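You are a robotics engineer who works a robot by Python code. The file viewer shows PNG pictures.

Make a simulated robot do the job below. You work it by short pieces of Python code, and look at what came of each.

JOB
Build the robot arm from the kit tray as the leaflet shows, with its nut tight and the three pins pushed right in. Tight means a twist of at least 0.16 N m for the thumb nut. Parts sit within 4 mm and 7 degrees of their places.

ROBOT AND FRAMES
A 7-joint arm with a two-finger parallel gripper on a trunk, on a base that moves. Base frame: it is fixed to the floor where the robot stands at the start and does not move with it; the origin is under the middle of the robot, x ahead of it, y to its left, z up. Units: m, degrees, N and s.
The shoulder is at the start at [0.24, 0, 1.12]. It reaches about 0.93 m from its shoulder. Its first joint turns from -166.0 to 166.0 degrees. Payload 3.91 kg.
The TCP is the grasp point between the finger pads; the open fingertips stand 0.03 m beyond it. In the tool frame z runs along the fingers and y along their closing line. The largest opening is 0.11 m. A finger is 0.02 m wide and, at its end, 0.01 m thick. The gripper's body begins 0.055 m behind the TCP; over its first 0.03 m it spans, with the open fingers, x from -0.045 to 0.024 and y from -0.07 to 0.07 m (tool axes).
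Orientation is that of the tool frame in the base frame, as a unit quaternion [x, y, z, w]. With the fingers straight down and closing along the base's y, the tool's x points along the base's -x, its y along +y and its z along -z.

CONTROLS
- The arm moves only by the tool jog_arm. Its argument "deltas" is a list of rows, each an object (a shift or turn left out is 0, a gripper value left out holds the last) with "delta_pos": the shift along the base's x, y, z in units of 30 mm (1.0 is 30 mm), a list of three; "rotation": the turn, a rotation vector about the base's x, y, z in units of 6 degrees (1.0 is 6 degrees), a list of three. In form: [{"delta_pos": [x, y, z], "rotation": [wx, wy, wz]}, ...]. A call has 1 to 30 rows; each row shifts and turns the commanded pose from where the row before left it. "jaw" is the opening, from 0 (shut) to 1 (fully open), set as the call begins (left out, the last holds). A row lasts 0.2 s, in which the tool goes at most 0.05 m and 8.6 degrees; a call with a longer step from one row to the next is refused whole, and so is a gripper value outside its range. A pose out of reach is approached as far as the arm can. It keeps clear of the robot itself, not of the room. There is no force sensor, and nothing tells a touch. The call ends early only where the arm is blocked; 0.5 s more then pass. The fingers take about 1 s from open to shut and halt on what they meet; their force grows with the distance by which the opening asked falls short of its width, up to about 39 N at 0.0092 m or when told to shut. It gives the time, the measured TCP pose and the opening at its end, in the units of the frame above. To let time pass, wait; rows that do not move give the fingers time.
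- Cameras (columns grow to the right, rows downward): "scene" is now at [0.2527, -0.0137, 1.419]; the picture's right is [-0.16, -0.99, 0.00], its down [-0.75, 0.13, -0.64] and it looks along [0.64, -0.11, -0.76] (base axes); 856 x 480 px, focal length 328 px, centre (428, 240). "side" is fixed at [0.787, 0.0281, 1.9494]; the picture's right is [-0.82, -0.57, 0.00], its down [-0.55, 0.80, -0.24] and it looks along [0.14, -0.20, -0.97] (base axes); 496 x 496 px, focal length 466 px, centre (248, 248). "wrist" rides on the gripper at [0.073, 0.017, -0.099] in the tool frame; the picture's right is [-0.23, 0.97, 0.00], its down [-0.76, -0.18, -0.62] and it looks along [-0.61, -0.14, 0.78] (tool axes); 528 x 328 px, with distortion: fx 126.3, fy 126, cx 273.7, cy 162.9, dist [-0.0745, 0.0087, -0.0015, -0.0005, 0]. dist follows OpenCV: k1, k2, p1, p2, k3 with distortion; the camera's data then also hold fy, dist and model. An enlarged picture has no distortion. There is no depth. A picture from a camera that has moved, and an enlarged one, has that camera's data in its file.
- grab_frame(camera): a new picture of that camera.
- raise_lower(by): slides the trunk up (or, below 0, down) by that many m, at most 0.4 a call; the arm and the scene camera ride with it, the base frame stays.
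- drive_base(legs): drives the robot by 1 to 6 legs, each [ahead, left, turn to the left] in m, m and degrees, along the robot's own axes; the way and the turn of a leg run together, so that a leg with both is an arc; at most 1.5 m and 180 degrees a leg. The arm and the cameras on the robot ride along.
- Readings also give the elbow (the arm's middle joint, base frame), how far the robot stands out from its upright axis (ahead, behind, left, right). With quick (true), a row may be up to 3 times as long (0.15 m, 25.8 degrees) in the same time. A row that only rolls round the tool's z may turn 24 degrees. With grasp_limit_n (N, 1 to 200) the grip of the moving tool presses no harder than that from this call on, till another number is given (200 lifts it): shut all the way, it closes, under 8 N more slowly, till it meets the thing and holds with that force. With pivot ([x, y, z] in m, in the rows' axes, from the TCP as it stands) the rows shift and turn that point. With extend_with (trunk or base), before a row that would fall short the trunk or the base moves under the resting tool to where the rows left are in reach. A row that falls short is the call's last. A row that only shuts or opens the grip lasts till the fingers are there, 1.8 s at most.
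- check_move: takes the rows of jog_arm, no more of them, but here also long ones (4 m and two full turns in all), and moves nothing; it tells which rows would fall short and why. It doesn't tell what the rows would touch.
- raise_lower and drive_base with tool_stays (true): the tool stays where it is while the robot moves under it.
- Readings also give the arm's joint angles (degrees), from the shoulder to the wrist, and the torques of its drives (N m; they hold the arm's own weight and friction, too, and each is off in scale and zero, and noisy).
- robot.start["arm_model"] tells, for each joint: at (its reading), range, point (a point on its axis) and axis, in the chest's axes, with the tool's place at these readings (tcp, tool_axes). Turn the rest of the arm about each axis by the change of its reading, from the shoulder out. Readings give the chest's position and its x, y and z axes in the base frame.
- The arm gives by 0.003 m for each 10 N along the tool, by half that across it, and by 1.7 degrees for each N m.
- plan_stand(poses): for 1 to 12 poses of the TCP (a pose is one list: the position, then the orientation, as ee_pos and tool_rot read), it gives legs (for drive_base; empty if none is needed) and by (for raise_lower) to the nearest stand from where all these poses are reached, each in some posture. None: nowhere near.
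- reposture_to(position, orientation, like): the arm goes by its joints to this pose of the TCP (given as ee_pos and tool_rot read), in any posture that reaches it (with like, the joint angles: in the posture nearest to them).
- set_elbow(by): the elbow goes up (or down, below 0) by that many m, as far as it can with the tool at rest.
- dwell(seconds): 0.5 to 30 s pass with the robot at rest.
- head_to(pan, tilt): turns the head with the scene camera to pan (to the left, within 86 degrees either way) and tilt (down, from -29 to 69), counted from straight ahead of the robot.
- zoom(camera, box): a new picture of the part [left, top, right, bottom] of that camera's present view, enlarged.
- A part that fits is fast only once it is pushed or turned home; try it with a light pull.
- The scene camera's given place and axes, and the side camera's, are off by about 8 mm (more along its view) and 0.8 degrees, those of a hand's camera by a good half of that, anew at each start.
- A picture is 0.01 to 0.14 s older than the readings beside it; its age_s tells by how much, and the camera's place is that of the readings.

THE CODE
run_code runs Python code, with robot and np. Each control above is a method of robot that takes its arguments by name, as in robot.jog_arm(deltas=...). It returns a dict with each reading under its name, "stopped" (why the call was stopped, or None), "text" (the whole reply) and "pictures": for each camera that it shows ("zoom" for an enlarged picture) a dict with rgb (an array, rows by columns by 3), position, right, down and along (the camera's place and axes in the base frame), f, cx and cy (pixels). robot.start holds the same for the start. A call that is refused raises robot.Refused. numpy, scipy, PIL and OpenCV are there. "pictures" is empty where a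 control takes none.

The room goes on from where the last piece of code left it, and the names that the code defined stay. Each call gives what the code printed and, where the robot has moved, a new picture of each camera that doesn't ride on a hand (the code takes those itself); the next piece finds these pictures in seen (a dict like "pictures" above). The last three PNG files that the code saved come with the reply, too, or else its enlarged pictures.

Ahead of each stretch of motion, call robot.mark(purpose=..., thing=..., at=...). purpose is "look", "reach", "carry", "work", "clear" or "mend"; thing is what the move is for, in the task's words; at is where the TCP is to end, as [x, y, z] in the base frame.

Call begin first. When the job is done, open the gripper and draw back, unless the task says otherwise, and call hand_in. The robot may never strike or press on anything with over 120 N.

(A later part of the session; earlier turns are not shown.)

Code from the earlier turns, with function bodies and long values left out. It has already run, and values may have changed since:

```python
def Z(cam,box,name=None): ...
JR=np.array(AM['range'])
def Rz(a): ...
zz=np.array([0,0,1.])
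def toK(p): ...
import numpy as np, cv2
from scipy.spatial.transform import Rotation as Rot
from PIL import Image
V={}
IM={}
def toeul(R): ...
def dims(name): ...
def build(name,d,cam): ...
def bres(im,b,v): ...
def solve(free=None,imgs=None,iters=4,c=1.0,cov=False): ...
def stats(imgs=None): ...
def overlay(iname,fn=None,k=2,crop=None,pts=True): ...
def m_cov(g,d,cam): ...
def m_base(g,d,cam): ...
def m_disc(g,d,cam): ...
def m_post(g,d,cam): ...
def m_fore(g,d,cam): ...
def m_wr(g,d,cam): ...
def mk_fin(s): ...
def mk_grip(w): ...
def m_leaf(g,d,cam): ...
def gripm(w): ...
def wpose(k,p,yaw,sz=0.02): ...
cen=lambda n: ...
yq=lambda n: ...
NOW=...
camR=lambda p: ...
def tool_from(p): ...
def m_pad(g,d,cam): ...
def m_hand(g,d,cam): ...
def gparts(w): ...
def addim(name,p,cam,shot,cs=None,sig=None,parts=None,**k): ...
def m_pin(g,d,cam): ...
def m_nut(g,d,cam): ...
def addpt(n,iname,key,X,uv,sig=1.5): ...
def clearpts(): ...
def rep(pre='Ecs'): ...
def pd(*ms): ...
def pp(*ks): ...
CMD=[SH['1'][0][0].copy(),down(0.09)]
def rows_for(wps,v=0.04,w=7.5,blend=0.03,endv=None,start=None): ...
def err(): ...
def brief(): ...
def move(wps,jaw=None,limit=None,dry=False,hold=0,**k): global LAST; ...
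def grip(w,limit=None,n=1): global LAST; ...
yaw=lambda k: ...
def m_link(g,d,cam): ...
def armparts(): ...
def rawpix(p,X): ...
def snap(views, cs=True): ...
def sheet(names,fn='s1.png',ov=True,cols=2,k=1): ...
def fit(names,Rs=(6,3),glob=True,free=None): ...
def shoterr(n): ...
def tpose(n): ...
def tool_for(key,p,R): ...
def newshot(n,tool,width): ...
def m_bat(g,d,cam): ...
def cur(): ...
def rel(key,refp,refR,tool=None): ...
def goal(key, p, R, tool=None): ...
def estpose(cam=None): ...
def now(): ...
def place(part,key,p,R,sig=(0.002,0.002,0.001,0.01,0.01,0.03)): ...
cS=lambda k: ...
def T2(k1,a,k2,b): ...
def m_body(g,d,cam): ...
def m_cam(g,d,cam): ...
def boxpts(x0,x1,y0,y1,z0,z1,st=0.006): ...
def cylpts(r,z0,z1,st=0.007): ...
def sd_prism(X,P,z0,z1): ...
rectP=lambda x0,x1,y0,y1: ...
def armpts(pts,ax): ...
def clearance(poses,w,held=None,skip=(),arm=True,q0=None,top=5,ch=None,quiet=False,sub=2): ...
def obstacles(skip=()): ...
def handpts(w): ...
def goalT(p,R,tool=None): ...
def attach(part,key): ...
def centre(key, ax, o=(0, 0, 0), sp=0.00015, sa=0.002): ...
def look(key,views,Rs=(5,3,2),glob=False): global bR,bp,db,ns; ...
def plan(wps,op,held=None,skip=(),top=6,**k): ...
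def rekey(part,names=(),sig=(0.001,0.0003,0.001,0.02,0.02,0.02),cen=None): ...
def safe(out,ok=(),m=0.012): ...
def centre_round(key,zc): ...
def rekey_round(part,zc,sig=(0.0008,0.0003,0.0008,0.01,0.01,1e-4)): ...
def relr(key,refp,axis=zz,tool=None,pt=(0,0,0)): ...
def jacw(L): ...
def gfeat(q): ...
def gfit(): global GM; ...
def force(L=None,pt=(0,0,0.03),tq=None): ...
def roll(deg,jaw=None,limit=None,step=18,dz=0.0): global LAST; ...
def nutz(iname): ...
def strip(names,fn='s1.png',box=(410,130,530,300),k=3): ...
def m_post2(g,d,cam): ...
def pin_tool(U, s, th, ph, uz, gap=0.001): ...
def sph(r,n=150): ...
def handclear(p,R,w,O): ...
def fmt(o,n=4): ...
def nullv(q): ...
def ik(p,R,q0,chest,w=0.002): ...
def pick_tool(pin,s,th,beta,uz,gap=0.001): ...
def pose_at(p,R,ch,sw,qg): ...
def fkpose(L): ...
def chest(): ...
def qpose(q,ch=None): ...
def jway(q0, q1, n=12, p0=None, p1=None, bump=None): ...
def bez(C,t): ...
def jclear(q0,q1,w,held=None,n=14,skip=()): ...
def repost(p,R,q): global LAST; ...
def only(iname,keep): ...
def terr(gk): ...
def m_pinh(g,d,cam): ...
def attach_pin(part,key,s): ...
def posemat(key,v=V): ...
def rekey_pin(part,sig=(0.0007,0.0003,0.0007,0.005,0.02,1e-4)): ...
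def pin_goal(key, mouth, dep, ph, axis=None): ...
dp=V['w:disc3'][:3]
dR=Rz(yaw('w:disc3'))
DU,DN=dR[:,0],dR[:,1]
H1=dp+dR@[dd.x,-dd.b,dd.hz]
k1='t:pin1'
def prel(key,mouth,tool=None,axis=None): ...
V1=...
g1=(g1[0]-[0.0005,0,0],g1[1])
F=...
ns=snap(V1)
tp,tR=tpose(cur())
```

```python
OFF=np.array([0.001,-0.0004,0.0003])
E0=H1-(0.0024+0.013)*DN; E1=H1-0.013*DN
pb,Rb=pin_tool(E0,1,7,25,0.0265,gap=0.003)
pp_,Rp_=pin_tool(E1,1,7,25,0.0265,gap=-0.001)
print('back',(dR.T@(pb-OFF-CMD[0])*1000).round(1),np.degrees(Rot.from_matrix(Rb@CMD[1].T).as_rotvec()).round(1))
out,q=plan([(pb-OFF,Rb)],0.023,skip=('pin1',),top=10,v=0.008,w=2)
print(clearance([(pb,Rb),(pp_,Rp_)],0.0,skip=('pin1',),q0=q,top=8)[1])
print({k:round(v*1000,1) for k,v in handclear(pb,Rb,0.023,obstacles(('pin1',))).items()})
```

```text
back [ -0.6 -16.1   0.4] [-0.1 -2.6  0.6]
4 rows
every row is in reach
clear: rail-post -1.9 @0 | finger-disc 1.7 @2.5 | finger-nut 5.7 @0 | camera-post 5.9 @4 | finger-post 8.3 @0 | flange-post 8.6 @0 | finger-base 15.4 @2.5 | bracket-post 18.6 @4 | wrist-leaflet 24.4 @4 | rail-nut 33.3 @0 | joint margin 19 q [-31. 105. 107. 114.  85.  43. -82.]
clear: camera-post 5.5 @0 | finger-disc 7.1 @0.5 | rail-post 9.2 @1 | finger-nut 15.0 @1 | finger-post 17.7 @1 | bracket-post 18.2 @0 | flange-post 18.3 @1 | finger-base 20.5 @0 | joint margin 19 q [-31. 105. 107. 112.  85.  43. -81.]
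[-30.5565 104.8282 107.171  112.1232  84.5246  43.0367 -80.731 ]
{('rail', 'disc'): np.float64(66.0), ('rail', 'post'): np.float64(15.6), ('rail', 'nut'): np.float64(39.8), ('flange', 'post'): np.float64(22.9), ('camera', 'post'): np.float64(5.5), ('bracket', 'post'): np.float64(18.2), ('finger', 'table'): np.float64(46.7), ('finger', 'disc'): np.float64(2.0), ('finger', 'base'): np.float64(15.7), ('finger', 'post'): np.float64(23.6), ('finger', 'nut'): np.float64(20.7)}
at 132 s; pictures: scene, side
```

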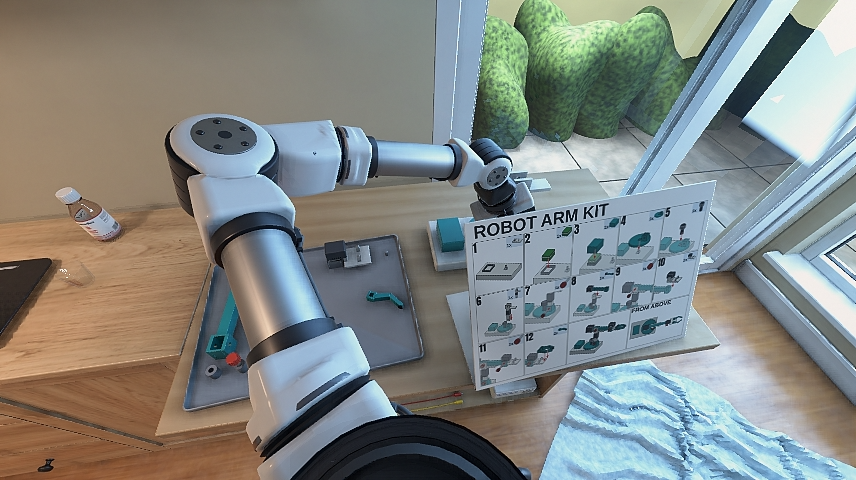

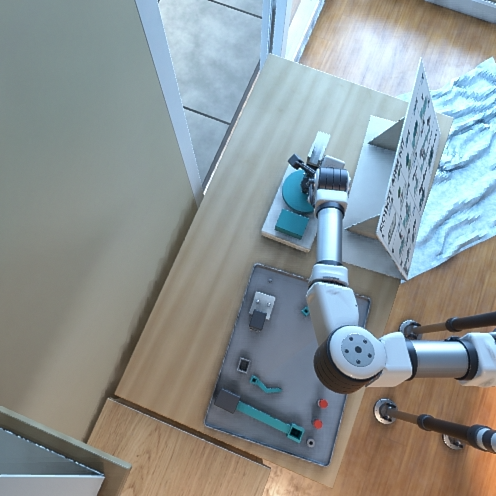

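```python
pb,Rb=pin_tool(E0,1,6.5,27,0.0277,gap=0.003)
out,q=plan([(pb-OFF,Rb)],0.0215,skip=('pin1',),top=6,v=0.008,w=2)
d=dict(out)
assert d[('camera','post')][0]>0.007 and d[('finger','disc')][0]>0.001
robot.mark(purpose='clear',thing='pin 1',at=[float(x) for x in pb])
grip(0.0215)
move([(pb-OFF,Rb)],v=0.008,w=2)
force()
ns=snap(V1)
sheet(ns,ov=False)
```

```text
4 rows
every row is in reach
clear: rail-post -1.9 @0 | finger-disc 2.0 @0 | finger-nut 5.8 @0 | finger-post 8.3 @0 | flange-post 8.6 @0 | camera-post 10.7 @3 | joint margin 20 q [-32. 104. 107. 114.  85.  42. -81.]
t 133.1 stop None ee [0.8776, -0.4422, 0.905] err [-0.1 -0.1  2.1] [-0.1  -0.23  0.15] w 0.0216 
  q [-29.9, 103.2, 106.2, 108.6, 80.2, 46.0, -75.8] tq [-0.78, 19.24, -9.03, -2.95, 0.46, -0.55, -0.23] elbow [0.6559, -0.0737, 1.2041] chest z 1.1309
t 134.4 stop None ee [0.8623, -0.4426, 0.9041] err [ 0.5  0.9 -0.1] [0.07 0.06 0.07] w 0.0216 
  q [-32.1, 104.1, 106.7, 113.5, 84.6, 41.7, -80.5] tq [0.05, 17.12, -10.8, -1.59, -0.04, -0.54, -0.03] elbow [0.646, -0.0654, 1.2069] chest z 1.1311
force by hand u,n,z [-1.5 -0.3  0.9] j7 0.03
at 134 s; pictures: scene, side, s1.png
```

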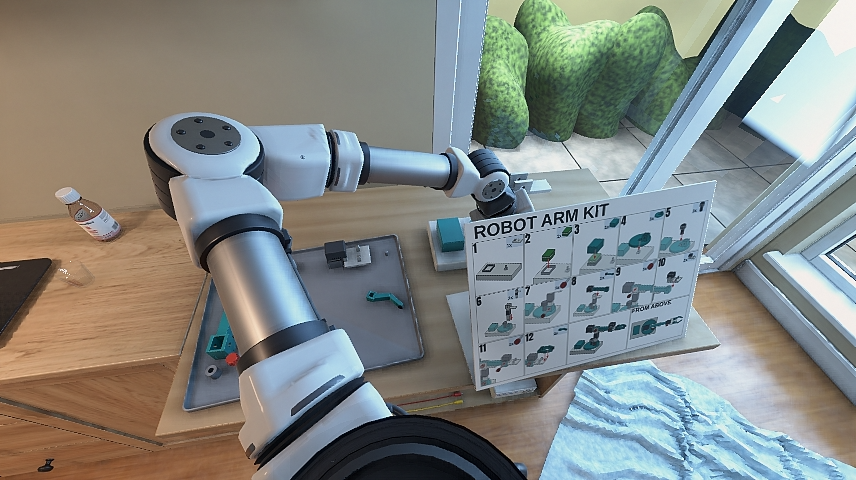

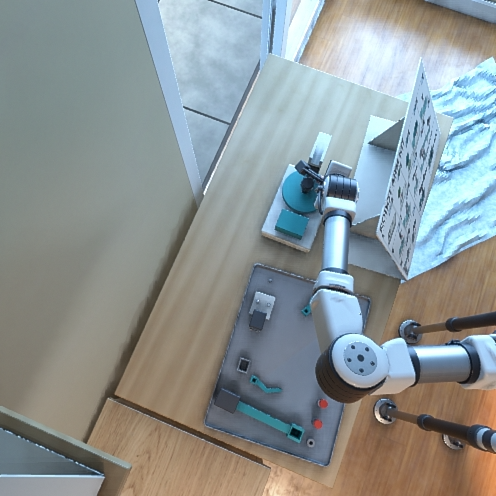

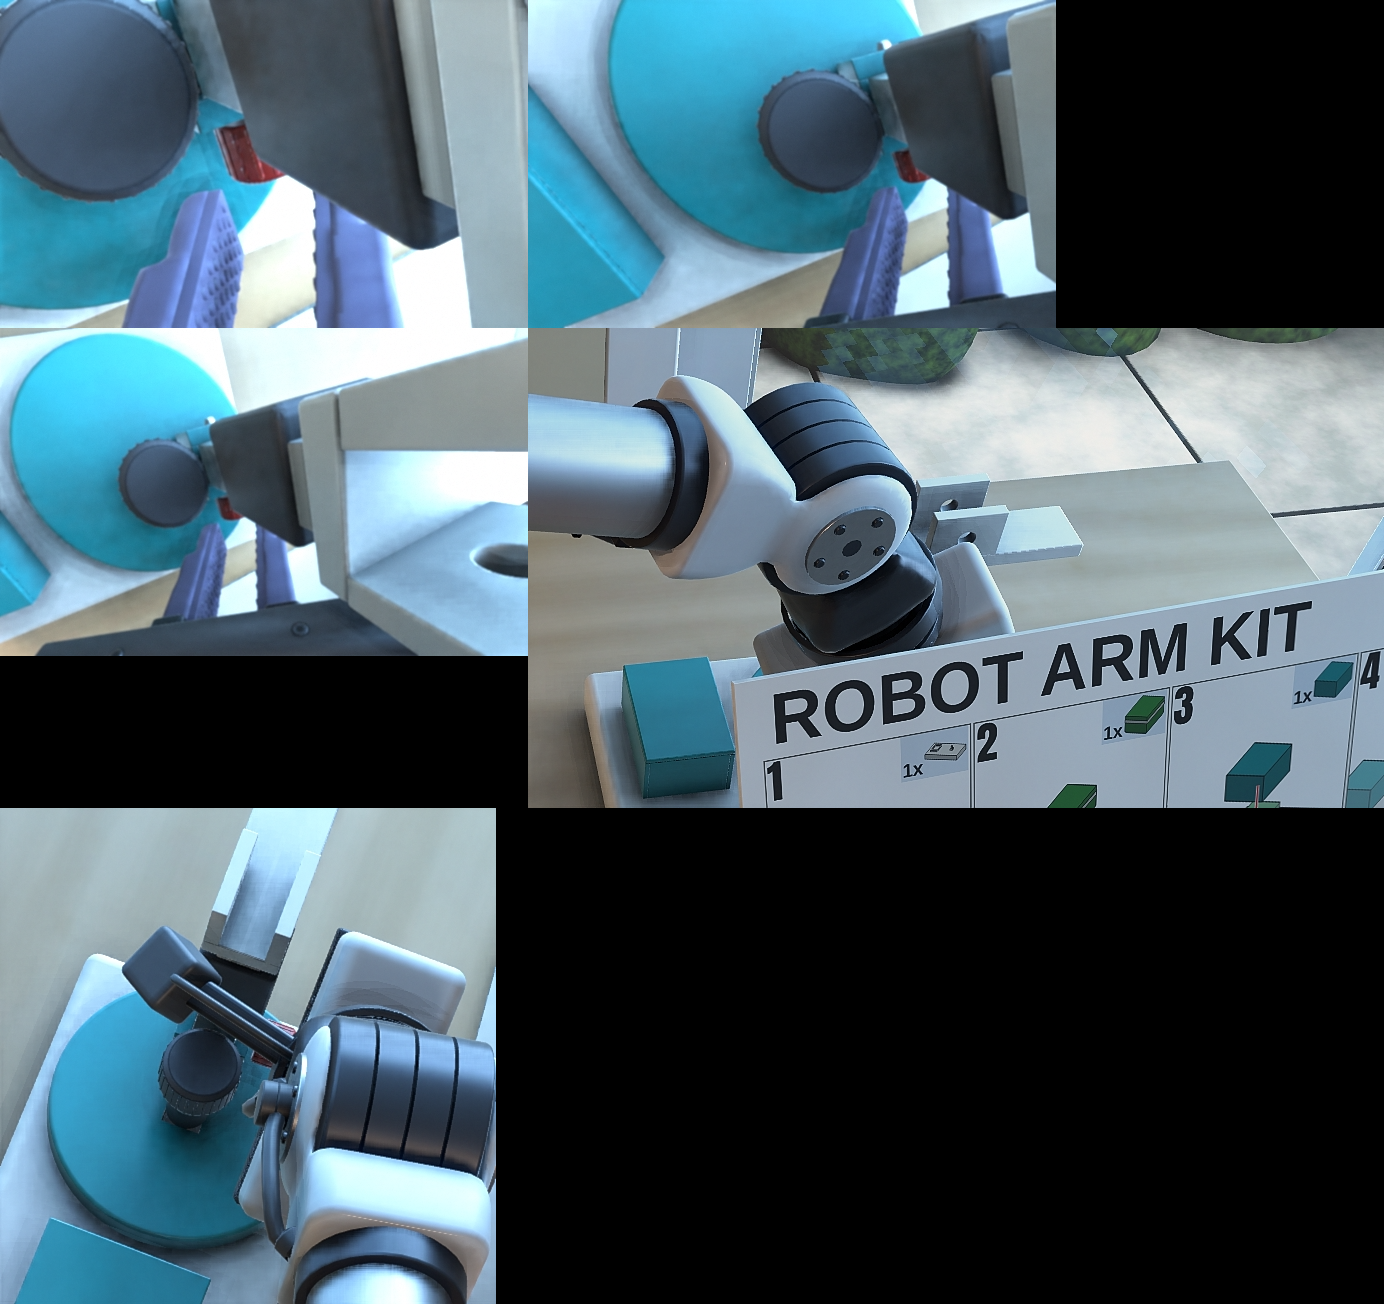

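```python
def pinR(axis):
    z=-axis;x=zz-z*(z@zz);x/=np.linalg.norm(x);return np.c_[x,np.cross(z,x),z]
import inspect
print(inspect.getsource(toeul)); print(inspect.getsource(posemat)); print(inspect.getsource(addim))
print(V['t:pin1'], posemat('t:pin1'))
print(IM[ns[0]]['parts'])
```

```text
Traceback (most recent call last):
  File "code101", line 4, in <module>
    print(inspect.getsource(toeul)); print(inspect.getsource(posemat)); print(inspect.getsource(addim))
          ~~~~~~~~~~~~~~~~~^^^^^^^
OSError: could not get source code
at 134 s; pictures: none, as the robot has not moved
```

```python
print(V['t:pin1'], posemat('t:pin1'))
print(IM[ns[0]]['parts'])
R_=pinR(DN);print(R_,toeul(R_))
def wplace(part,key,p,R,sig,names=()):
    place(part,key,p,R,sig)
    for n in names: IM[n]['parts'][part]=NOW[part]
R_=np.c_[np.cross(zz,-DN),zz,-DN];print(np.linalg.det(R_),np.degrees(toeul(R_)))
wplace('pin1','w:pin1b',H1+DN*(dims('pinh').z0-0.0024),R_,(0.002,0.002,0.0005,0.005,0.005,0.005),ns)
print(posemat('w:pin1b')[1]-R_)
wplace('post','w:post3',*posemat('w:post2'),(0.0005,0.0005,0.0003,0.02,0.02,0.02),ns)
fit(ns,(8,5,3,2),glob=False,free=['s:'+cur(),'cs#'+cur(),'w:pin1b','w:post3'])
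shoterr(cur())
for k in ['w:post2','w:post3','w:pin1b']:pp(k)
a,A=posemat('w:pin1b');print('head gap',dR.T@(a+A[:,2]*dims('pinh').z0-H1)*1000)
sheet(ns)
```

```text
[-0.     -0.0001 -0.0001  0.0011 -0.0008 -0.    ] (array([ 0.0483, -0.0001,  0.0284]), array([[-0.072 ,  0.001 , -0.9974],
       [ 0.    ,  1.    ,  0.001 ],
       [ 0.9974,  0.0001, -0.072 ]]))
{'cov': ('cov', 'w:cov2'), 'disc': ('disc', 'w:disc3'), 'base': ('base', 'w:base'), 'post': ('post2', 'w:post2'), 'fore': ('fore', 'w:fore'), 'wr': ('wr', 'w:wr'), 'fA': ('fA', 'w:fA'), 'fB': ('fB', 'w:fB'), 'nut': ('nut', 'w:nut2'), 'pin1': ('pinh', 't:pin1'), 'pin2': ('pin', 'w:pin2'), 'pin3': ('pin', 'w:pin3'), 'leaf': ('leaf', 'w:leaf2'), 'hand': ('hand', 'tool'), 'padP': ('pad', ('tool', array([0.    , 0.0108, 0.    ]), array([[1., 0., 0.],
       [0., 1., 0.],
       [0., 0., 1.]]))), 'padM': ('pad', ('tool', array([ 0.    , -0.0108,  0.    ]), array([[-1., -0.,  0.],
       [ 0., -1.,  0.],
       [ 0.,  0.,  1.]])))}
solution.py:74: UserWarning: Gimbal lock detected. Setting third angle to zero since it is not possible to uniquely determine all angles.
[[ 0.     -0.2174 -0.9761]
 [ 0.      0.9761 -0.2174]
 [ 1.      0.     -0.    ]] [ 0.2191 -1.5708  0.    ]
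1.0 [ 90.       0.     -77.4437]
[[-0. -0.  0.]
 [ 0. -0.  0.]
 [ 0.  0. -0.]]
47wr0 | disc 31 0.38 | post 51 0.46 | nut 25 0.96 | pin1 24 1.33 | padP 7 1.21 | padM 44 0.88
47wr1 | cov 39 1.61 | disc 75 0.75 | base 18 0.62 | post 59 0.43 | nut 34 0.56 | pin1 14 0.80 | padP 24 0.45 | padM 46 0.64
47wr2 | cov 17 1.20 | disc 65 1.26 | base 21 0.32 | post 66 0.55 | nut 27 0.66 | pin1 11 0.89 | padP 14 0.14 | padM 31 0.74
47sc3 | cov 105 0.37 | base 27 0.36 | post 38 0.22
47si4 | cov 49 0.31 | disc 71 0.96 | base 17 0.87 | post 137 0.20 | nut 36 0.30
shot 47 tool-cmd [0.7  0.3  0.78] [0.05 0.05 0.01] camread-cmd [1.28 0.79 0.87] [0.08 0.06 0.05] ee-cmd [ 0.49  0.9  -0.06]
w:post2 [ 0.9116 -0.4451  0.865 ] [ -0.07  -0.13 -76.77]
w:post3 [ 0.9115 -0.4454  0.865 ] [ -0.1   -0.06 -76.13]
w:pin1b [ 0.929  -0.442   0.8814] [ 89.98   0.   -77.44]
head gap [ 0.6962 -2.8682  0.0908]
at 134 s; pictures: s1.png
```

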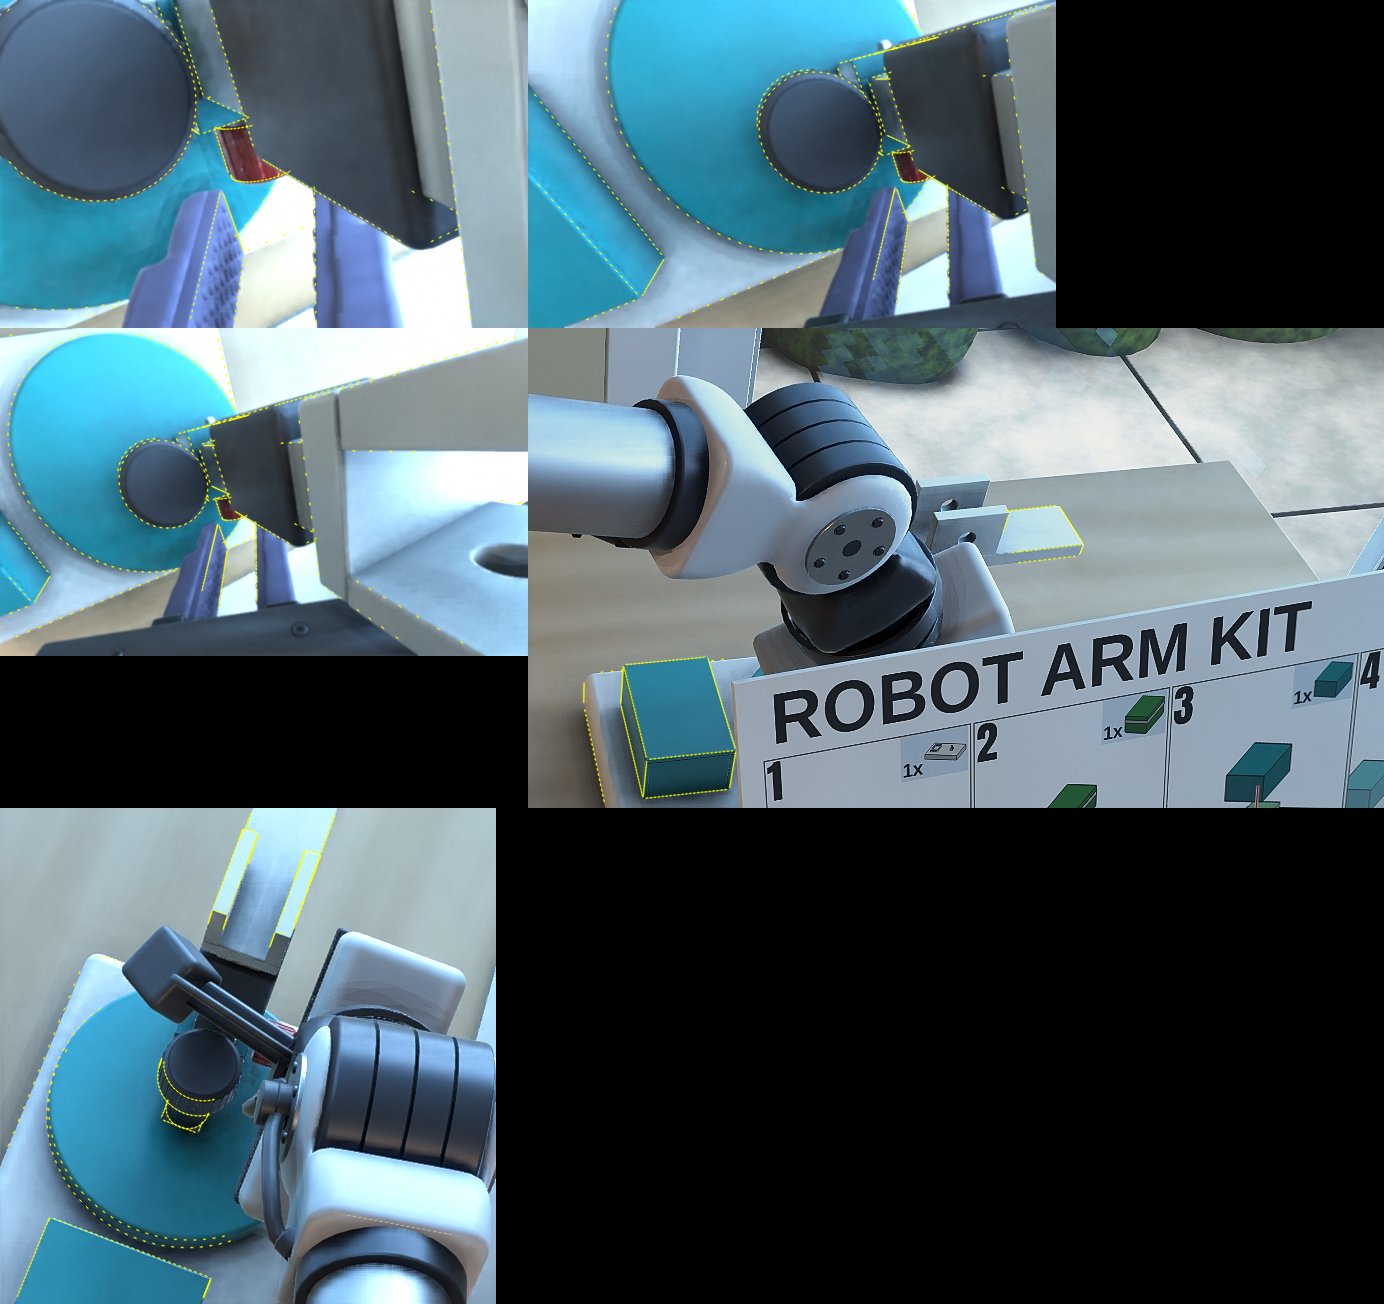

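```python
tp,tR=tpose(cur())
a,A=posemat('w:pin1b');Eh=a+A[:,2]*dims('pinh').h
edge=tp+tR@[0.0102,0,0.03]
print('fingertip edge - head end',(dR.T@(edge-Eh)*1000).round(2), 'in tool',(tR.T@(edge-Eh)*1000).round(2))
g=-(DN@(edge-Eh))
assert g>0.001
pg=CMD[0]+DN*(g+0.0029+0.001)+CMD[1][:,2]*0.0005
out,q=plan([(pg,CMD[1])],0.0,skip=('pin1',),top=6,v=0.004,w=2)
assert out[0][1][0]>0.004
robot.mark(purpose='work',thing='pin 1',at=[float(x) for x in pg])
grip(0.0)
move([(pg,CMD[1])],v=0.003,w=2)
force()
ns=snap(V1)
wplace('pin1','w:pin1c',H1+DN*(dims('pinh').z0-0.0005)+DU*0.0007,R_,(0.0005,0.002,0.0003,0.005,0.005,0.005),ns)
fit(ns,(6,4,2),glob=False,free=['s:'+cur(),'cs#'+cur(),'w:pin1c'])
shoterr(cur())
a,A=posemat('w:pin1c');print('head gap',dR.T@(a+A[:,2]*dims('pinh').z0-H1)*1000)
sheet(ns,ov=False)
```

```text
fingertip edge - head end [-0.28 -2.47 -1.99] in tool [-2.64 -1.15  1.36]
4 rows
every row is in reach
clear: finger-disc 7.2 @4 | rail-post 9.3 @4 | camera-post 11.1 @0 | finger-nut 15.3 @4 | finger-post 18.1 @4 | finger-base 20.8 @4 | joint margin 20 q [-32. 104. 107. 112.  84.  42. -79.]
t 135.3 stop None ee [0.8624, -0.4429, 0.9042] err [0.6 0.6 0. ] [0.07 0.06 0.07] w 0.0 
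  q [-32.1, 104.0, 106.7, 113.5, 84.6, 41.8, -80.5] tq [0.51, 17.74, -10.4, -1.75, -0.03, -0.67, -0.08] elbow [0.646, -0.0654, 1.2069] chest z 1.1311
t 136.6 stop None ee [0.8682, -0.442, 0.903] err [ 0.1  0.3 -0.7] [ 0.07  0.15 -0.07] w 0.0 
  q [-31.8, 103.5, 106.7, 112.3, 84.0, 42.1, -79.2] tq [-0.26, 17.87, -10.66, -2.35, 0.19, -0.62, -0.01] elbow [0.6467, -0.0625, 1.2085] chest z 1.1311
force by hand u,n,z [-0.9  1.3  0.6] j7 0.05
48wr0 | disc 26 1.39 | post 41 0.71 | nut 40 1.44 | pin1 11 0.68 | padP 8 0.78 | padM 8 0.37
48wr1 | cov 41 0.39 | disc 79 0.78 | base 16 0.81 | post 55 0.86 | nut 37 0.80 | pin1 6 1.40 | padP 13 1.90 | padM 18 1.95
48wr2 | cov 18 0.39 | disc 69 1.03 | base 18 0.52 | post 56 0.79 | nut 27 0.88 | pin1 5 0.94 | padP 15 1.29 | padM 12 1.59
48sc3 | cov 104 0.62 | base 27 0.26 | post 41 1.09
48si4 | cov 49 0.29 | disc 69 0.92 | base 15 1.03 | post 89 1.59 | nut 26 0.28
shot 48 tool-cmd [-0.23  0.19  0.15] [ 0.02  0.17 -0.09] camread-cmd [ 0.49  0.19 -0.16] [ 0.08  0.15 -0.04] ee-cmd [ 0.07  0.33 -0.71]
head gap [ 1.2437 -0.4211 -0.0237]
at 137 s; pictures: scene, side, s1.png
```

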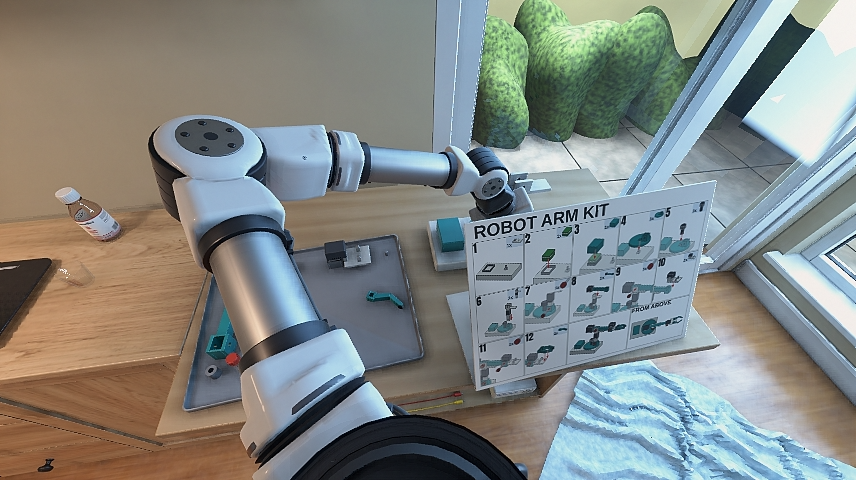

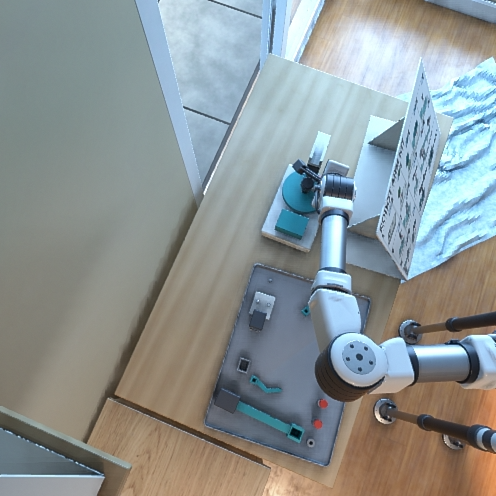

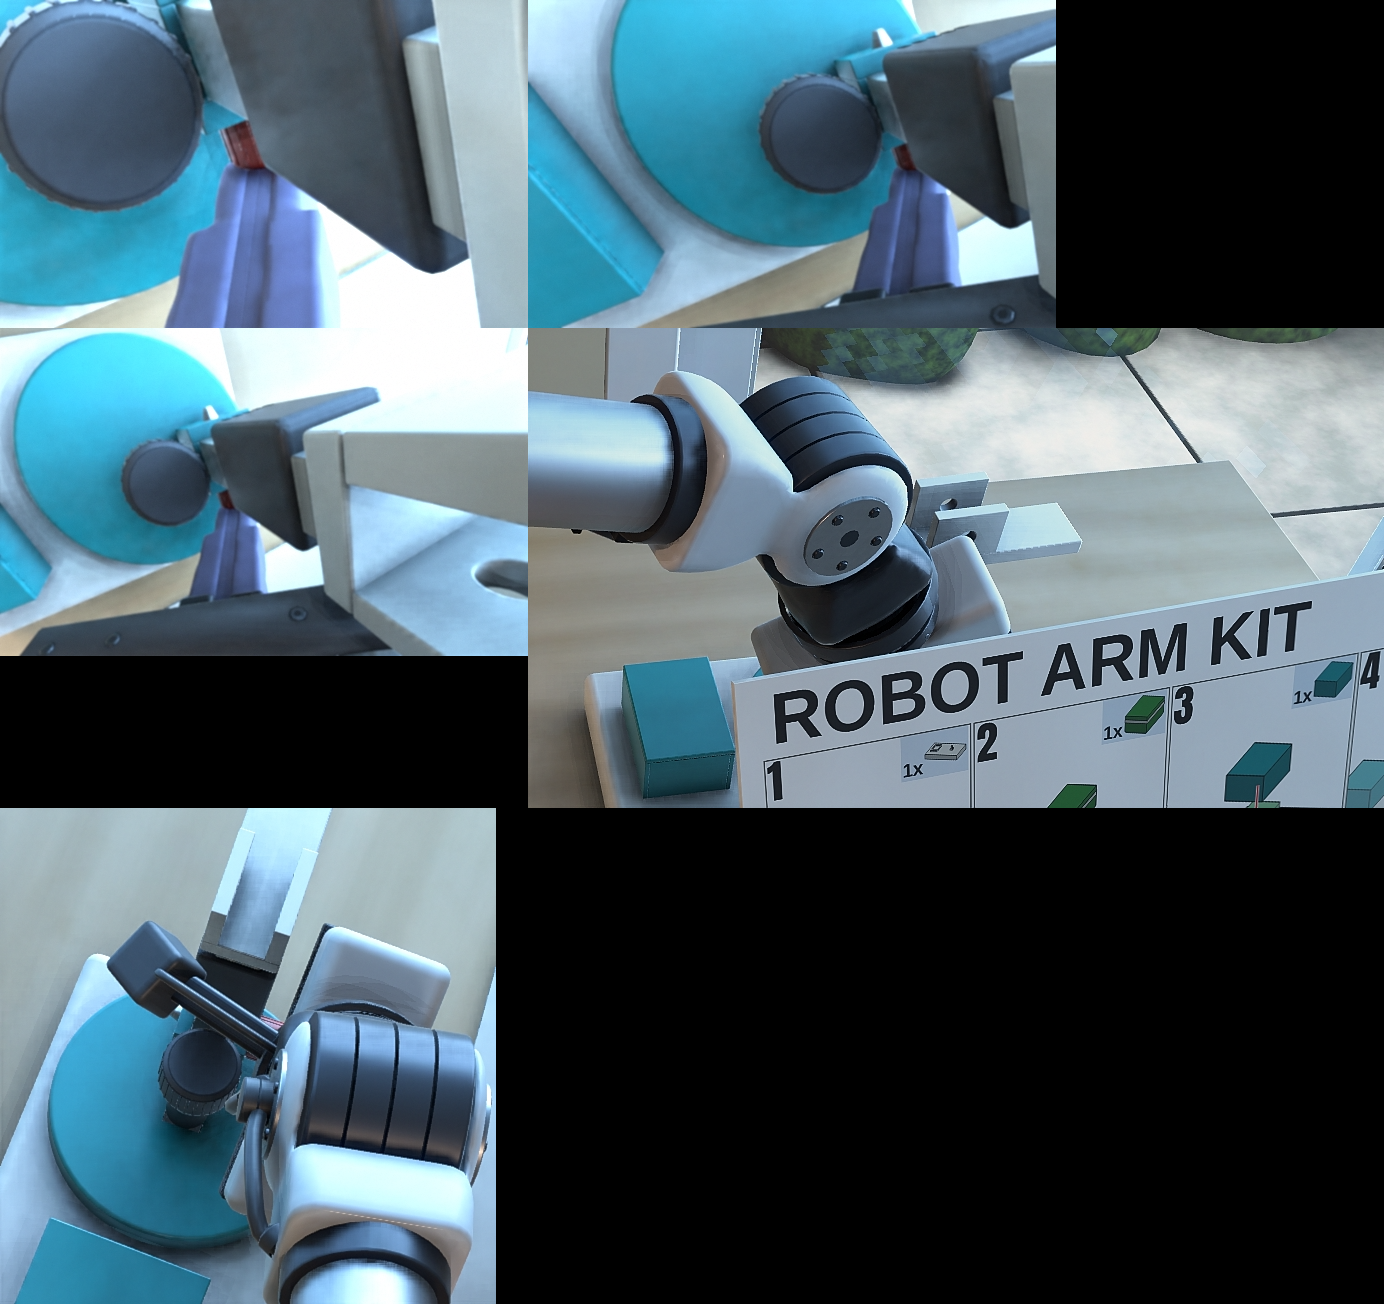

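```python
def refit(parts,names,Rs=(6,4,2),sig=(0.0005,0.0005,0.0003,0.01,0.01,0.03),extra=()):
    ks=[]
    for part in parts:
        old=NOW[part][1];key='w:%s_%s'%(part,cur())
        if old!=key: wplace(part,key,*posemat(old),sig,names)
        ks.append(key)
    fit(names,Rs,glob=False,free=['s:'+cur(),'cs#'+cur()]+ks+list(extra));shoterr(cur())
    for k in ks:pp(k)
    return ks
pp('w:disc3');pp('w:post3');pp('w:base');pp('w:nut2')
refit(['disc','post','nut','base'],ns,extra=['w:pin1c'])
a,A=posemat('w:pin1c');d2p,d2R=posemat(NOW['disc'][1]);H1n=d2p+d2R@(dR.T@(H1-dp))
print('head gap',d2R.T@(a+A[:,2]*dims('pinh').z0-H1n)*1000)
tp,tR=tpose(cur());edge=tp+tR@[0.0102,0,0.03];print('edge',d2R.T@(edge-H1n)*1000)
sheet(ns[:2]+ns[3:],k=1.5)
```

```text
w:disc3 [ 0.9041 -0.413   0.8526] [ -0.02   0.26 -77.44]
w:post3 [ 0.9115 -0.4454  0.865 ] [ -0.1   -0.06 -76.13]
w:base [ 0.9042 -0.4128  0.8528] [ -0.    -0.   -77.21]
w:nut2 [ 0.9037 -0.4132  0.865 ] [ 0. -0. -0.]
48wr0 | disc 26 0.66 | base 3 1.49 | post 54 0.41 | nut 41 0.64 | pin1 13 0.42 | padP 8 0.78 | padM 8 0.37
48wr1 | cov 41 0.25 | disc 76 0.78 | base 16 0.37 | post 69 0.39 | nut 40 0.58 | pin1 7 0.48 | padP 13 1.90 | padM 18 1.95
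48wr2 | cov 18 0.26 | disc 75 0.86 | base 18 0.20 | post 56 0.32 | nut 26 0.48 | pin1 5 0.36 | padP 15 1.29 | padM 12 1.59
48sc3 | cov 103 0.38 | base 27 0.15 | post 41 0.18
48si4 | cov 49 0.29 | disc 64 0.46 | base 15 0.52 | post 114 0.35 | nut 28 0.37
shot 48 tool-cmd [-0.19  0.15 -0.08] [ 0.14  0.18 -0.04] camread-cmd [ 0.49  0.19 -0.16] [ 0.08  0.15 -0.04] ee-cmd [ 0.07  0.33 -0.71]
w:disc_48 [ 0.9038 -0.4129  0.8524] [  0.04   0.19 -76.4 ]
w:post_48 [ 0.912  -0.4451  0.8652] [ -0.18  -0.04 -74.65]
w:nut_48 [ 0.9036 -0.4131  0.8651] [-0.09 -0.04  0.  ]
w:base_48 [ 0.9041 -0.4129  0.8528] [ -0.11  -0.01 -77.28]
head gap [ 1.7849 -0.9223  0.175 ]
edge [  0.1157 -13.2353  -3.0373]
at 137 s; pictures: none, as the robot has not moved
```

```python
pd('base');pd('disc');pd('post2')
im=IM[ns[0]]['rgb']
a=cv2.resize(np.ascontiguousarray(im[70:230,160:340]),None,fx=4,fy=4,interpolation=cv2.INTER_CUBIC)
b=overlay(ns[0],k=4)[280:920,640:1360]
im2=IM['47wr0']['rgb']
c=cv2.resize(np.ascontiguousarray(im2[70:230,160:340]),None,fx=4,fy=4,interpolation=cv2.INTER_CUBIC)
d=overlay('47wr0',k=4)[280:920,640:1360]
Image.fromarray(np.vstack([np.hstack([a,b]),np.hstack([c,d])])).save('s1.png')
```

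```text
base bx=-97.93 a=20.83 b=31.97 h=11.90 t=2.02 s=7.79 sh=7.44 r=2.97 top=25.22 x0=-139.55 x1=59.94 w=64.74 th=29.83
disc s=8.34 t=11.73 x=33.00 a=15.21 b=15.32 h=41.56 ia=12.23 ib=9.20 hz=28.74 hr=3.90 R=57.85
post2 a=17.70 b=15.28 ib=9.31 h=150.35 z1=124.12 z0=116.71 L=63.79 hz=136.59 hr=4.12 sa=13.70 sb=15.50 s0=55.54 s1=102.18 pa=12.07 pb=9.00 c=2.87 hz0=16.44
at 137 s; pictures: s1.png
```

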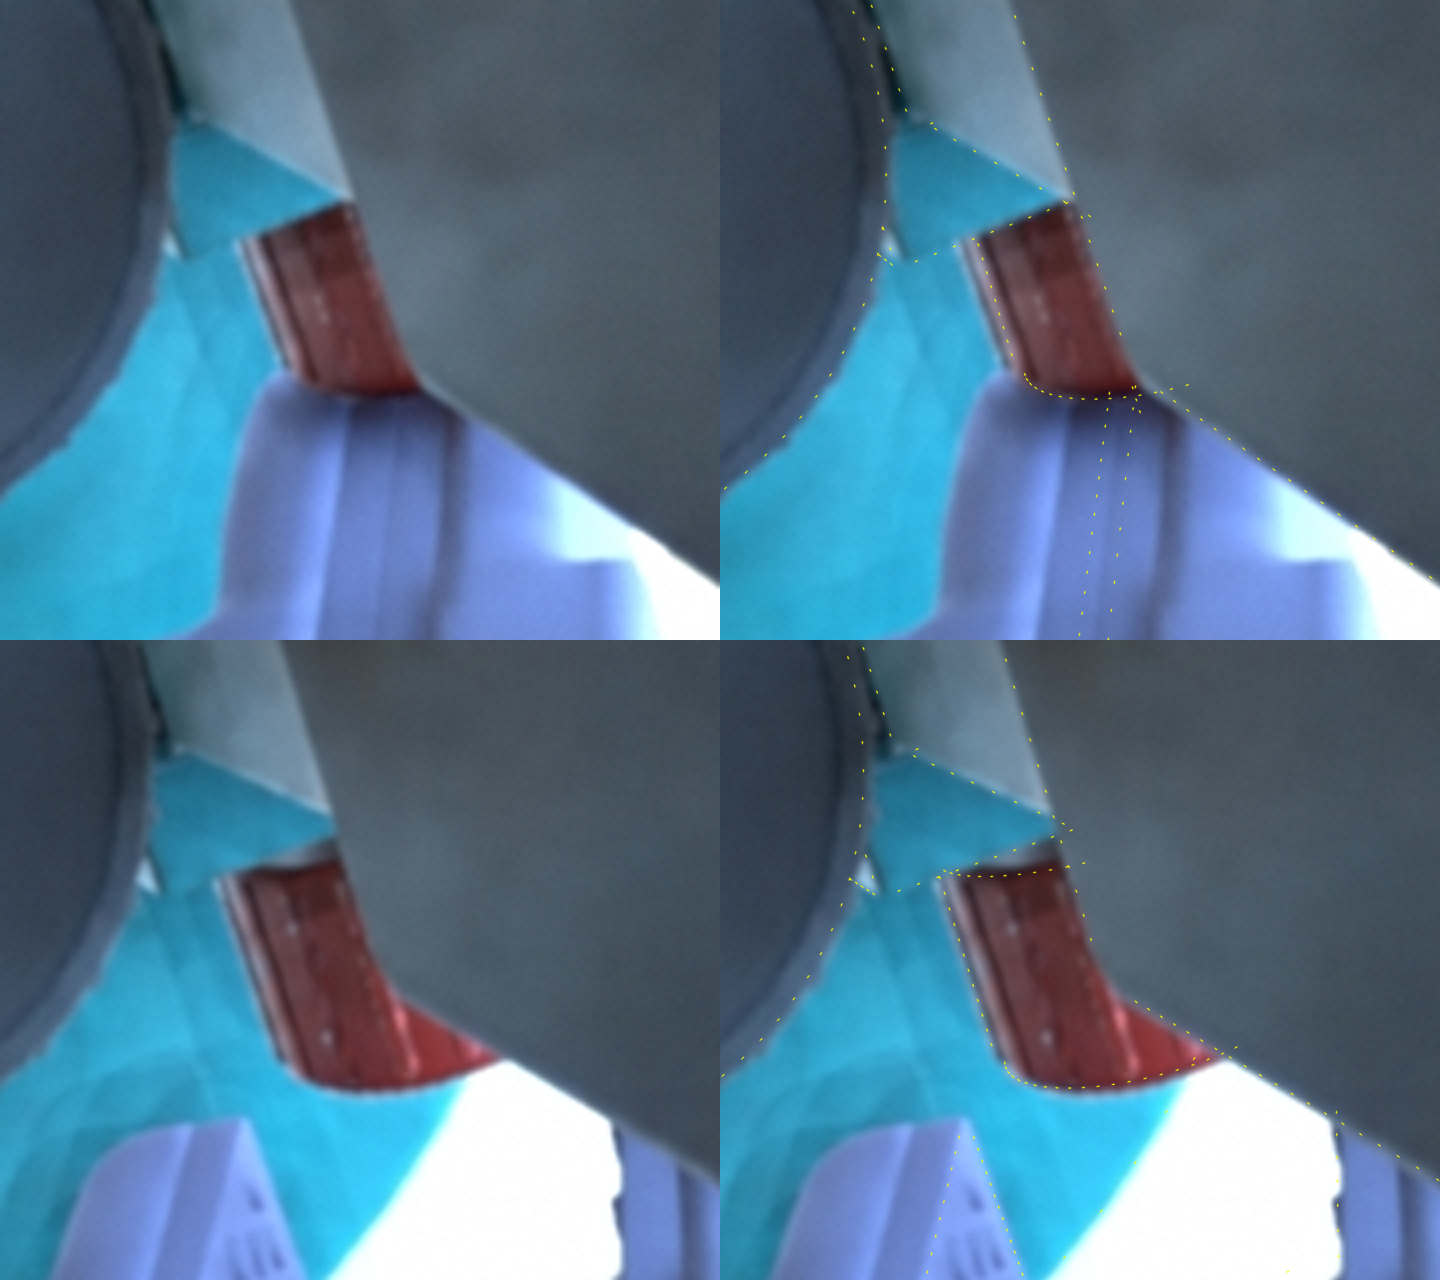

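```python
pg=CMD[0]+DN*0.0018
move([(pg,CMD[1])],v=0.002,w=2)
force()
ns=snap(V1)
wplace('pin1','w:pin1d',H1n+d2R[:,1]*(dims('pinh').z0-0.0002),Rz(1.5)@R_,(0.0005,0.002,0.0003,0.005,0.005,0.02),ns)
refit(['disc','post','nut','base'],ns,extra=['w:pin1d'])
a,A=posemat('w:pin1d');d2p,d2R=posemat(NOW['disc'][1]);H1n=d2p+d2R@(dR.T@(H1-dp))
print('head gap',d2R.T@(a+A[:,2]*dims('pinh').z0-H1n)*1000)
tp,tR=tpose(cur());edge=tp+tR@[0.0102,0,0.03];print('edge',d2R.T@(edge-H1n)*1000)
sheet(ns[:2]+ns[3:],ov=False,k=1.5)
```

```text
t 137.4 stop None ee [0.8693, -0.4432, 0.9036] err [-0.6 -1.3 -0.1] [ 0.17  0.27 -0.09] w 0.0 
  q [-31.8, 103.4, 106.6, 112.0, 83.5, 42.3, -78.6] tq [-1.14, 18.71, -10.35, -3.95, 0.98, -0.92, -0.02] elbow [0.645, -0.0661, 1.2069] chest z 1.1312
force by hand u,n,z [ 1.5  5.7 -1.2] j7 0.04
49wr0 | disc 31 0.84 | base 3 1.26 | post 53 0.45 | nut 49 0.65 | pin1 8 0.36 | padP 8 1.01 | padM 6 0.29
49wr1 | cov 41 0.20 | disc 80 0.64 | base 15 0.14 | post 60 0.32 | nut 39 0.53 | pin1 6 0.60 | padP 11 1.92 | padM 19 1.81
49wr2 | cov 17 0.37 | disc 81 0.37 | base 19 0.14 | post 55 0.50 | nut 26 0.46 | pin1 4 1.02 | padP 12 1.34 | padM 12 1.69
49sc3 | cov 105 0.36 | base 27 0.08 | post 40 0.35
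49si4 | cov 49 0.30 | disc 63 0.33 | base 15 0.22 | post 133 0.47 | nut 26 0.42
shot 49 tool-cmd [-1.03 -0.19  0.86] [ 0.01  0.51 -0.05] camread-cmd [-0.59 -0.26  0.45] [ 0.06  0.33 -0.12] ee-cmd [-0.59 -1.27 -0.11]
w:disc_49 [ 0.9038 -0.4129  0.8523] [ -0.39   0.26 -76.42]
w:post_49 [ 0.9127 -0.4451  0.8652] [ -0.    -0.04 -73.79]
w:nut_49 [ 0.9037 -0.4131  0.8651] [-0.16  0.13 -0.  ]
w:base_49 [ 0.904  -0.4129  0.8528] [ -0.17  -0.01 -77.34]
head gap [ 0.9723 -0.3037  0.1025]
edge [  0.257  -12.6073  -2.1663]
at 137 s; pictures: scene, side
```

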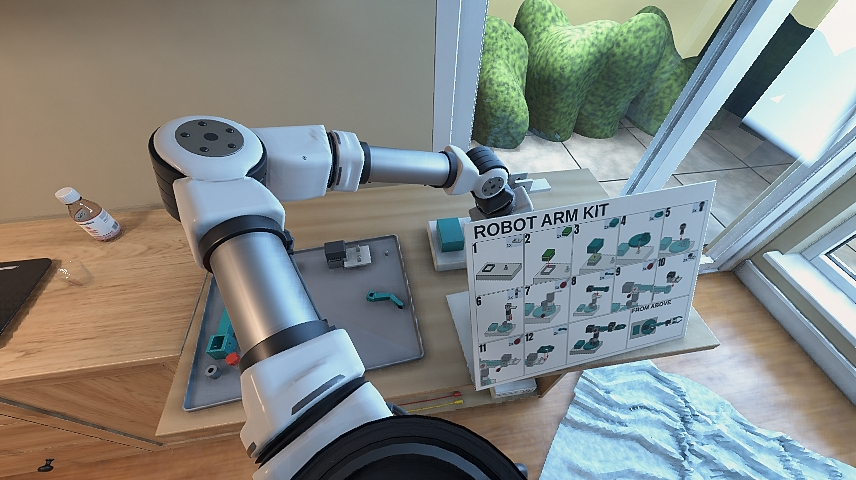

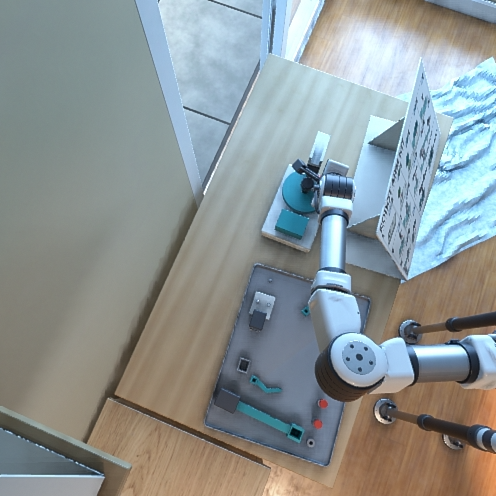

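```python
n0=ns
nx=snap([('wrist',H1+DN*0.034,6),('wrist',H1-DN*0.005,6),('side',H1+DN*0.015+zz*0.01,12)])
sheet(nx,ov=False,k=1.5)
```

```text
at 137 s; pictures: s1.png
```

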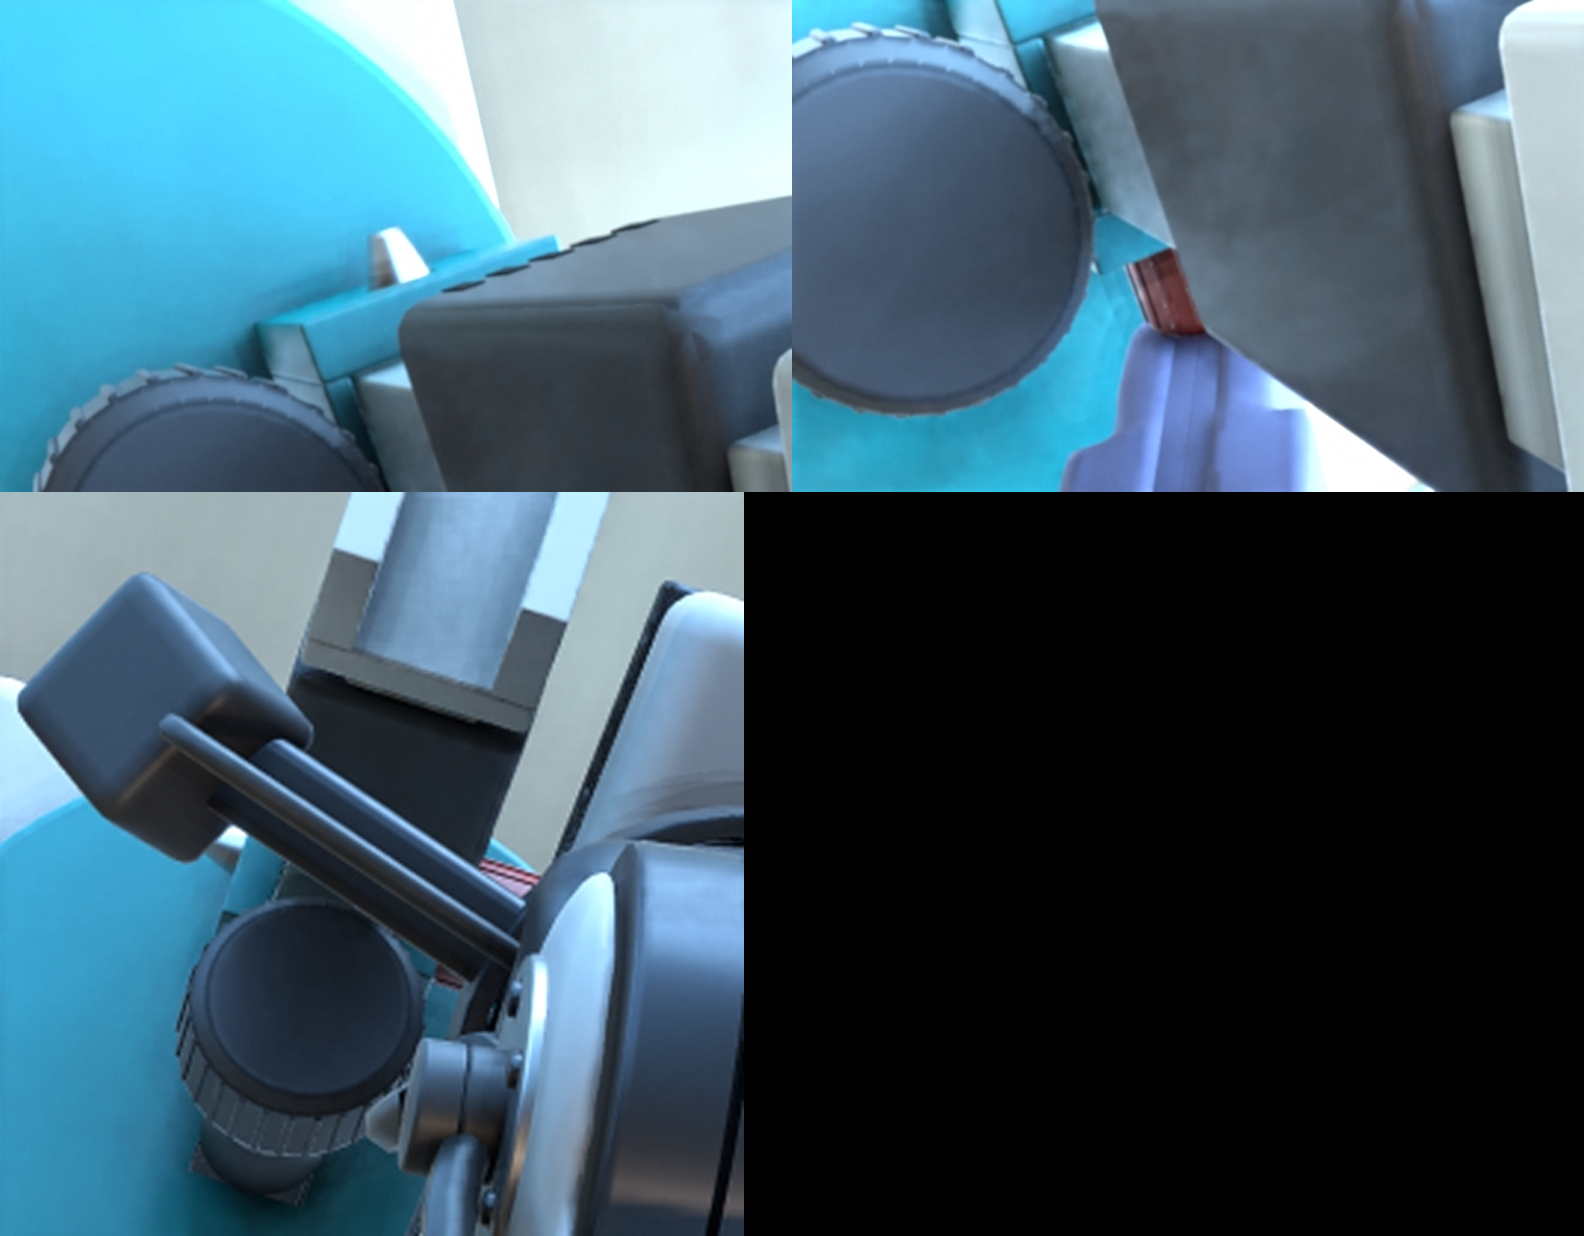

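```python
for k in ['fore','wr','fA','fB','pin2','pin3']:
    p,R=posemat(NOW[k][1]);print(k,p,toK(p),round(yaw(NOW[k][1]),1))
pd('fore');pd('wr');pd('fA')
print(JR)
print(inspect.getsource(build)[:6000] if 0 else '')
import os;print(os.listdir('.'))
a=Z('scene',[520,262,640,330],'l8');b=Z('scene',[570,255,690,322],'l9')
c=Z('scene',[470,305,600,385],'l11');d=Z('scene',[570,300,700,370],'l12')
Image.fromarray(np.vstack([np.hstack([a['rgb'][:470],b['rgb'][:470]]),np.hstack([np.pad(c['rgb'][:470],((0,0),(0,856-c['rgb'].shape[1]),(0,0))),d['rgb'][:470]]) if d['rgb'].shape[0]>=470 else np.zeros((10,1712,3),np.uint8)])).save('s1.png')
```

```text
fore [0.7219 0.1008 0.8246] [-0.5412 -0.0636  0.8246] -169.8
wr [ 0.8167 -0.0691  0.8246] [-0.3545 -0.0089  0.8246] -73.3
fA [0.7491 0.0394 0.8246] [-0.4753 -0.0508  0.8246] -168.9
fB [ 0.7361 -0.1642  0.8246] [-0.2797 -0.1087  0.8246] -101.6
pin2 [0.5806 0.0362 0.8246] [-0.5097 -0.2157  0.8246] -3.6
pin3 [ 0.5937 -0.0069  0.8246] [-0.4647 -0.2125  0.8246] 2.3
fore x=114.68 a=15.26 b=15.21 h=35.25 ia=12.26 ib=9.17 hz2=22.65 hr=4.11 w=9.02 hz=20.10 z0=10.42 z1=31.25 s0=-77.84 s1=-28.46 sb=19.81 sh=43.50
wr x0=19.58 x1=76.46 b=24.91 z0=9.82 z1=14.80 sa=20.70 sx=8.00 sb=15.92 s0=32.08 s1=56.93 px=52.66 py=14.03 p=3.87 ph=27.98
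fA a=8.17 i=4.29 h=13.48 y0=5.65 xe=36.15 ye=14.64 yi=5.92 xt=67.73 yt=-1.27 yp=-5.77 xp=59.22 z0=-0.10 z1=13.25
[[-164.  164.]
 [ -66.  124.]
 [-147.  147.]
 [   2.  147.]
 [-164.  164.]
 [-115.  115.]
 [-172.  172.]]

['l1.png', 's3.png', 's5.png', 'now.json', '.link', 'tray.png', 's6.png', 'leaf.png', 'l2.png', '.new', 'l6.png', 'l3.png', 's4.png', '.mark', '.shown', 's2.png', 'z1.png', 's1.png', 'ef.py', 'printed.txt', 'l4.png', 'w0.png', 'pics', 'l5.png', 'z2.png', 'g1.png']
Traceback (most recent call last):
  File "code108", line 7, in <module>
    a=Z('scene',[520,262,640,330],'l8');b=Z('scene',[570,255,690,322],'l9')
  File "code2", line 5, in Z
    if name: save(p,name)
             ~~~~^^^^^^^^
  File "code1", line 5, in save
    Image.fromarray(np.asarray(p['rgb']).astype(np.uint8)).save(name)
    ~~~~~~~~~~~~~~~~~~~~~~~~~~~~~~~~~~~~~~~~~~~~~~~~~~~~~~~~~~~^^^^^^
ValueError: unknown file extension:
at 137 s; pictures: 526_zoom.png
```

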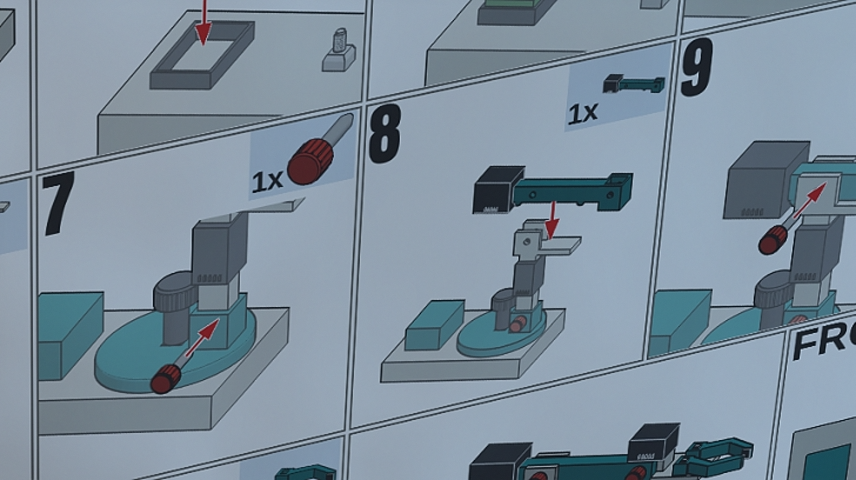

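```python
ims=[Z('scene',b,None)['rgb'] for b in ([565,272,629,308],[612,262,684,302],[650,262,714,298],[572,312,652,357],[470,338,560,388],[625,305,700,347])]
ims=[cv2.resize(np.ascontiguousarray(i),(856,480)) for i in ims]
Image.fromarray(np.vstack([np.hstack(ims[i:i+2]) for i in (0,2,4)])).save('s1.png')
```

```text
at 137 s; pictures: s1.png
```

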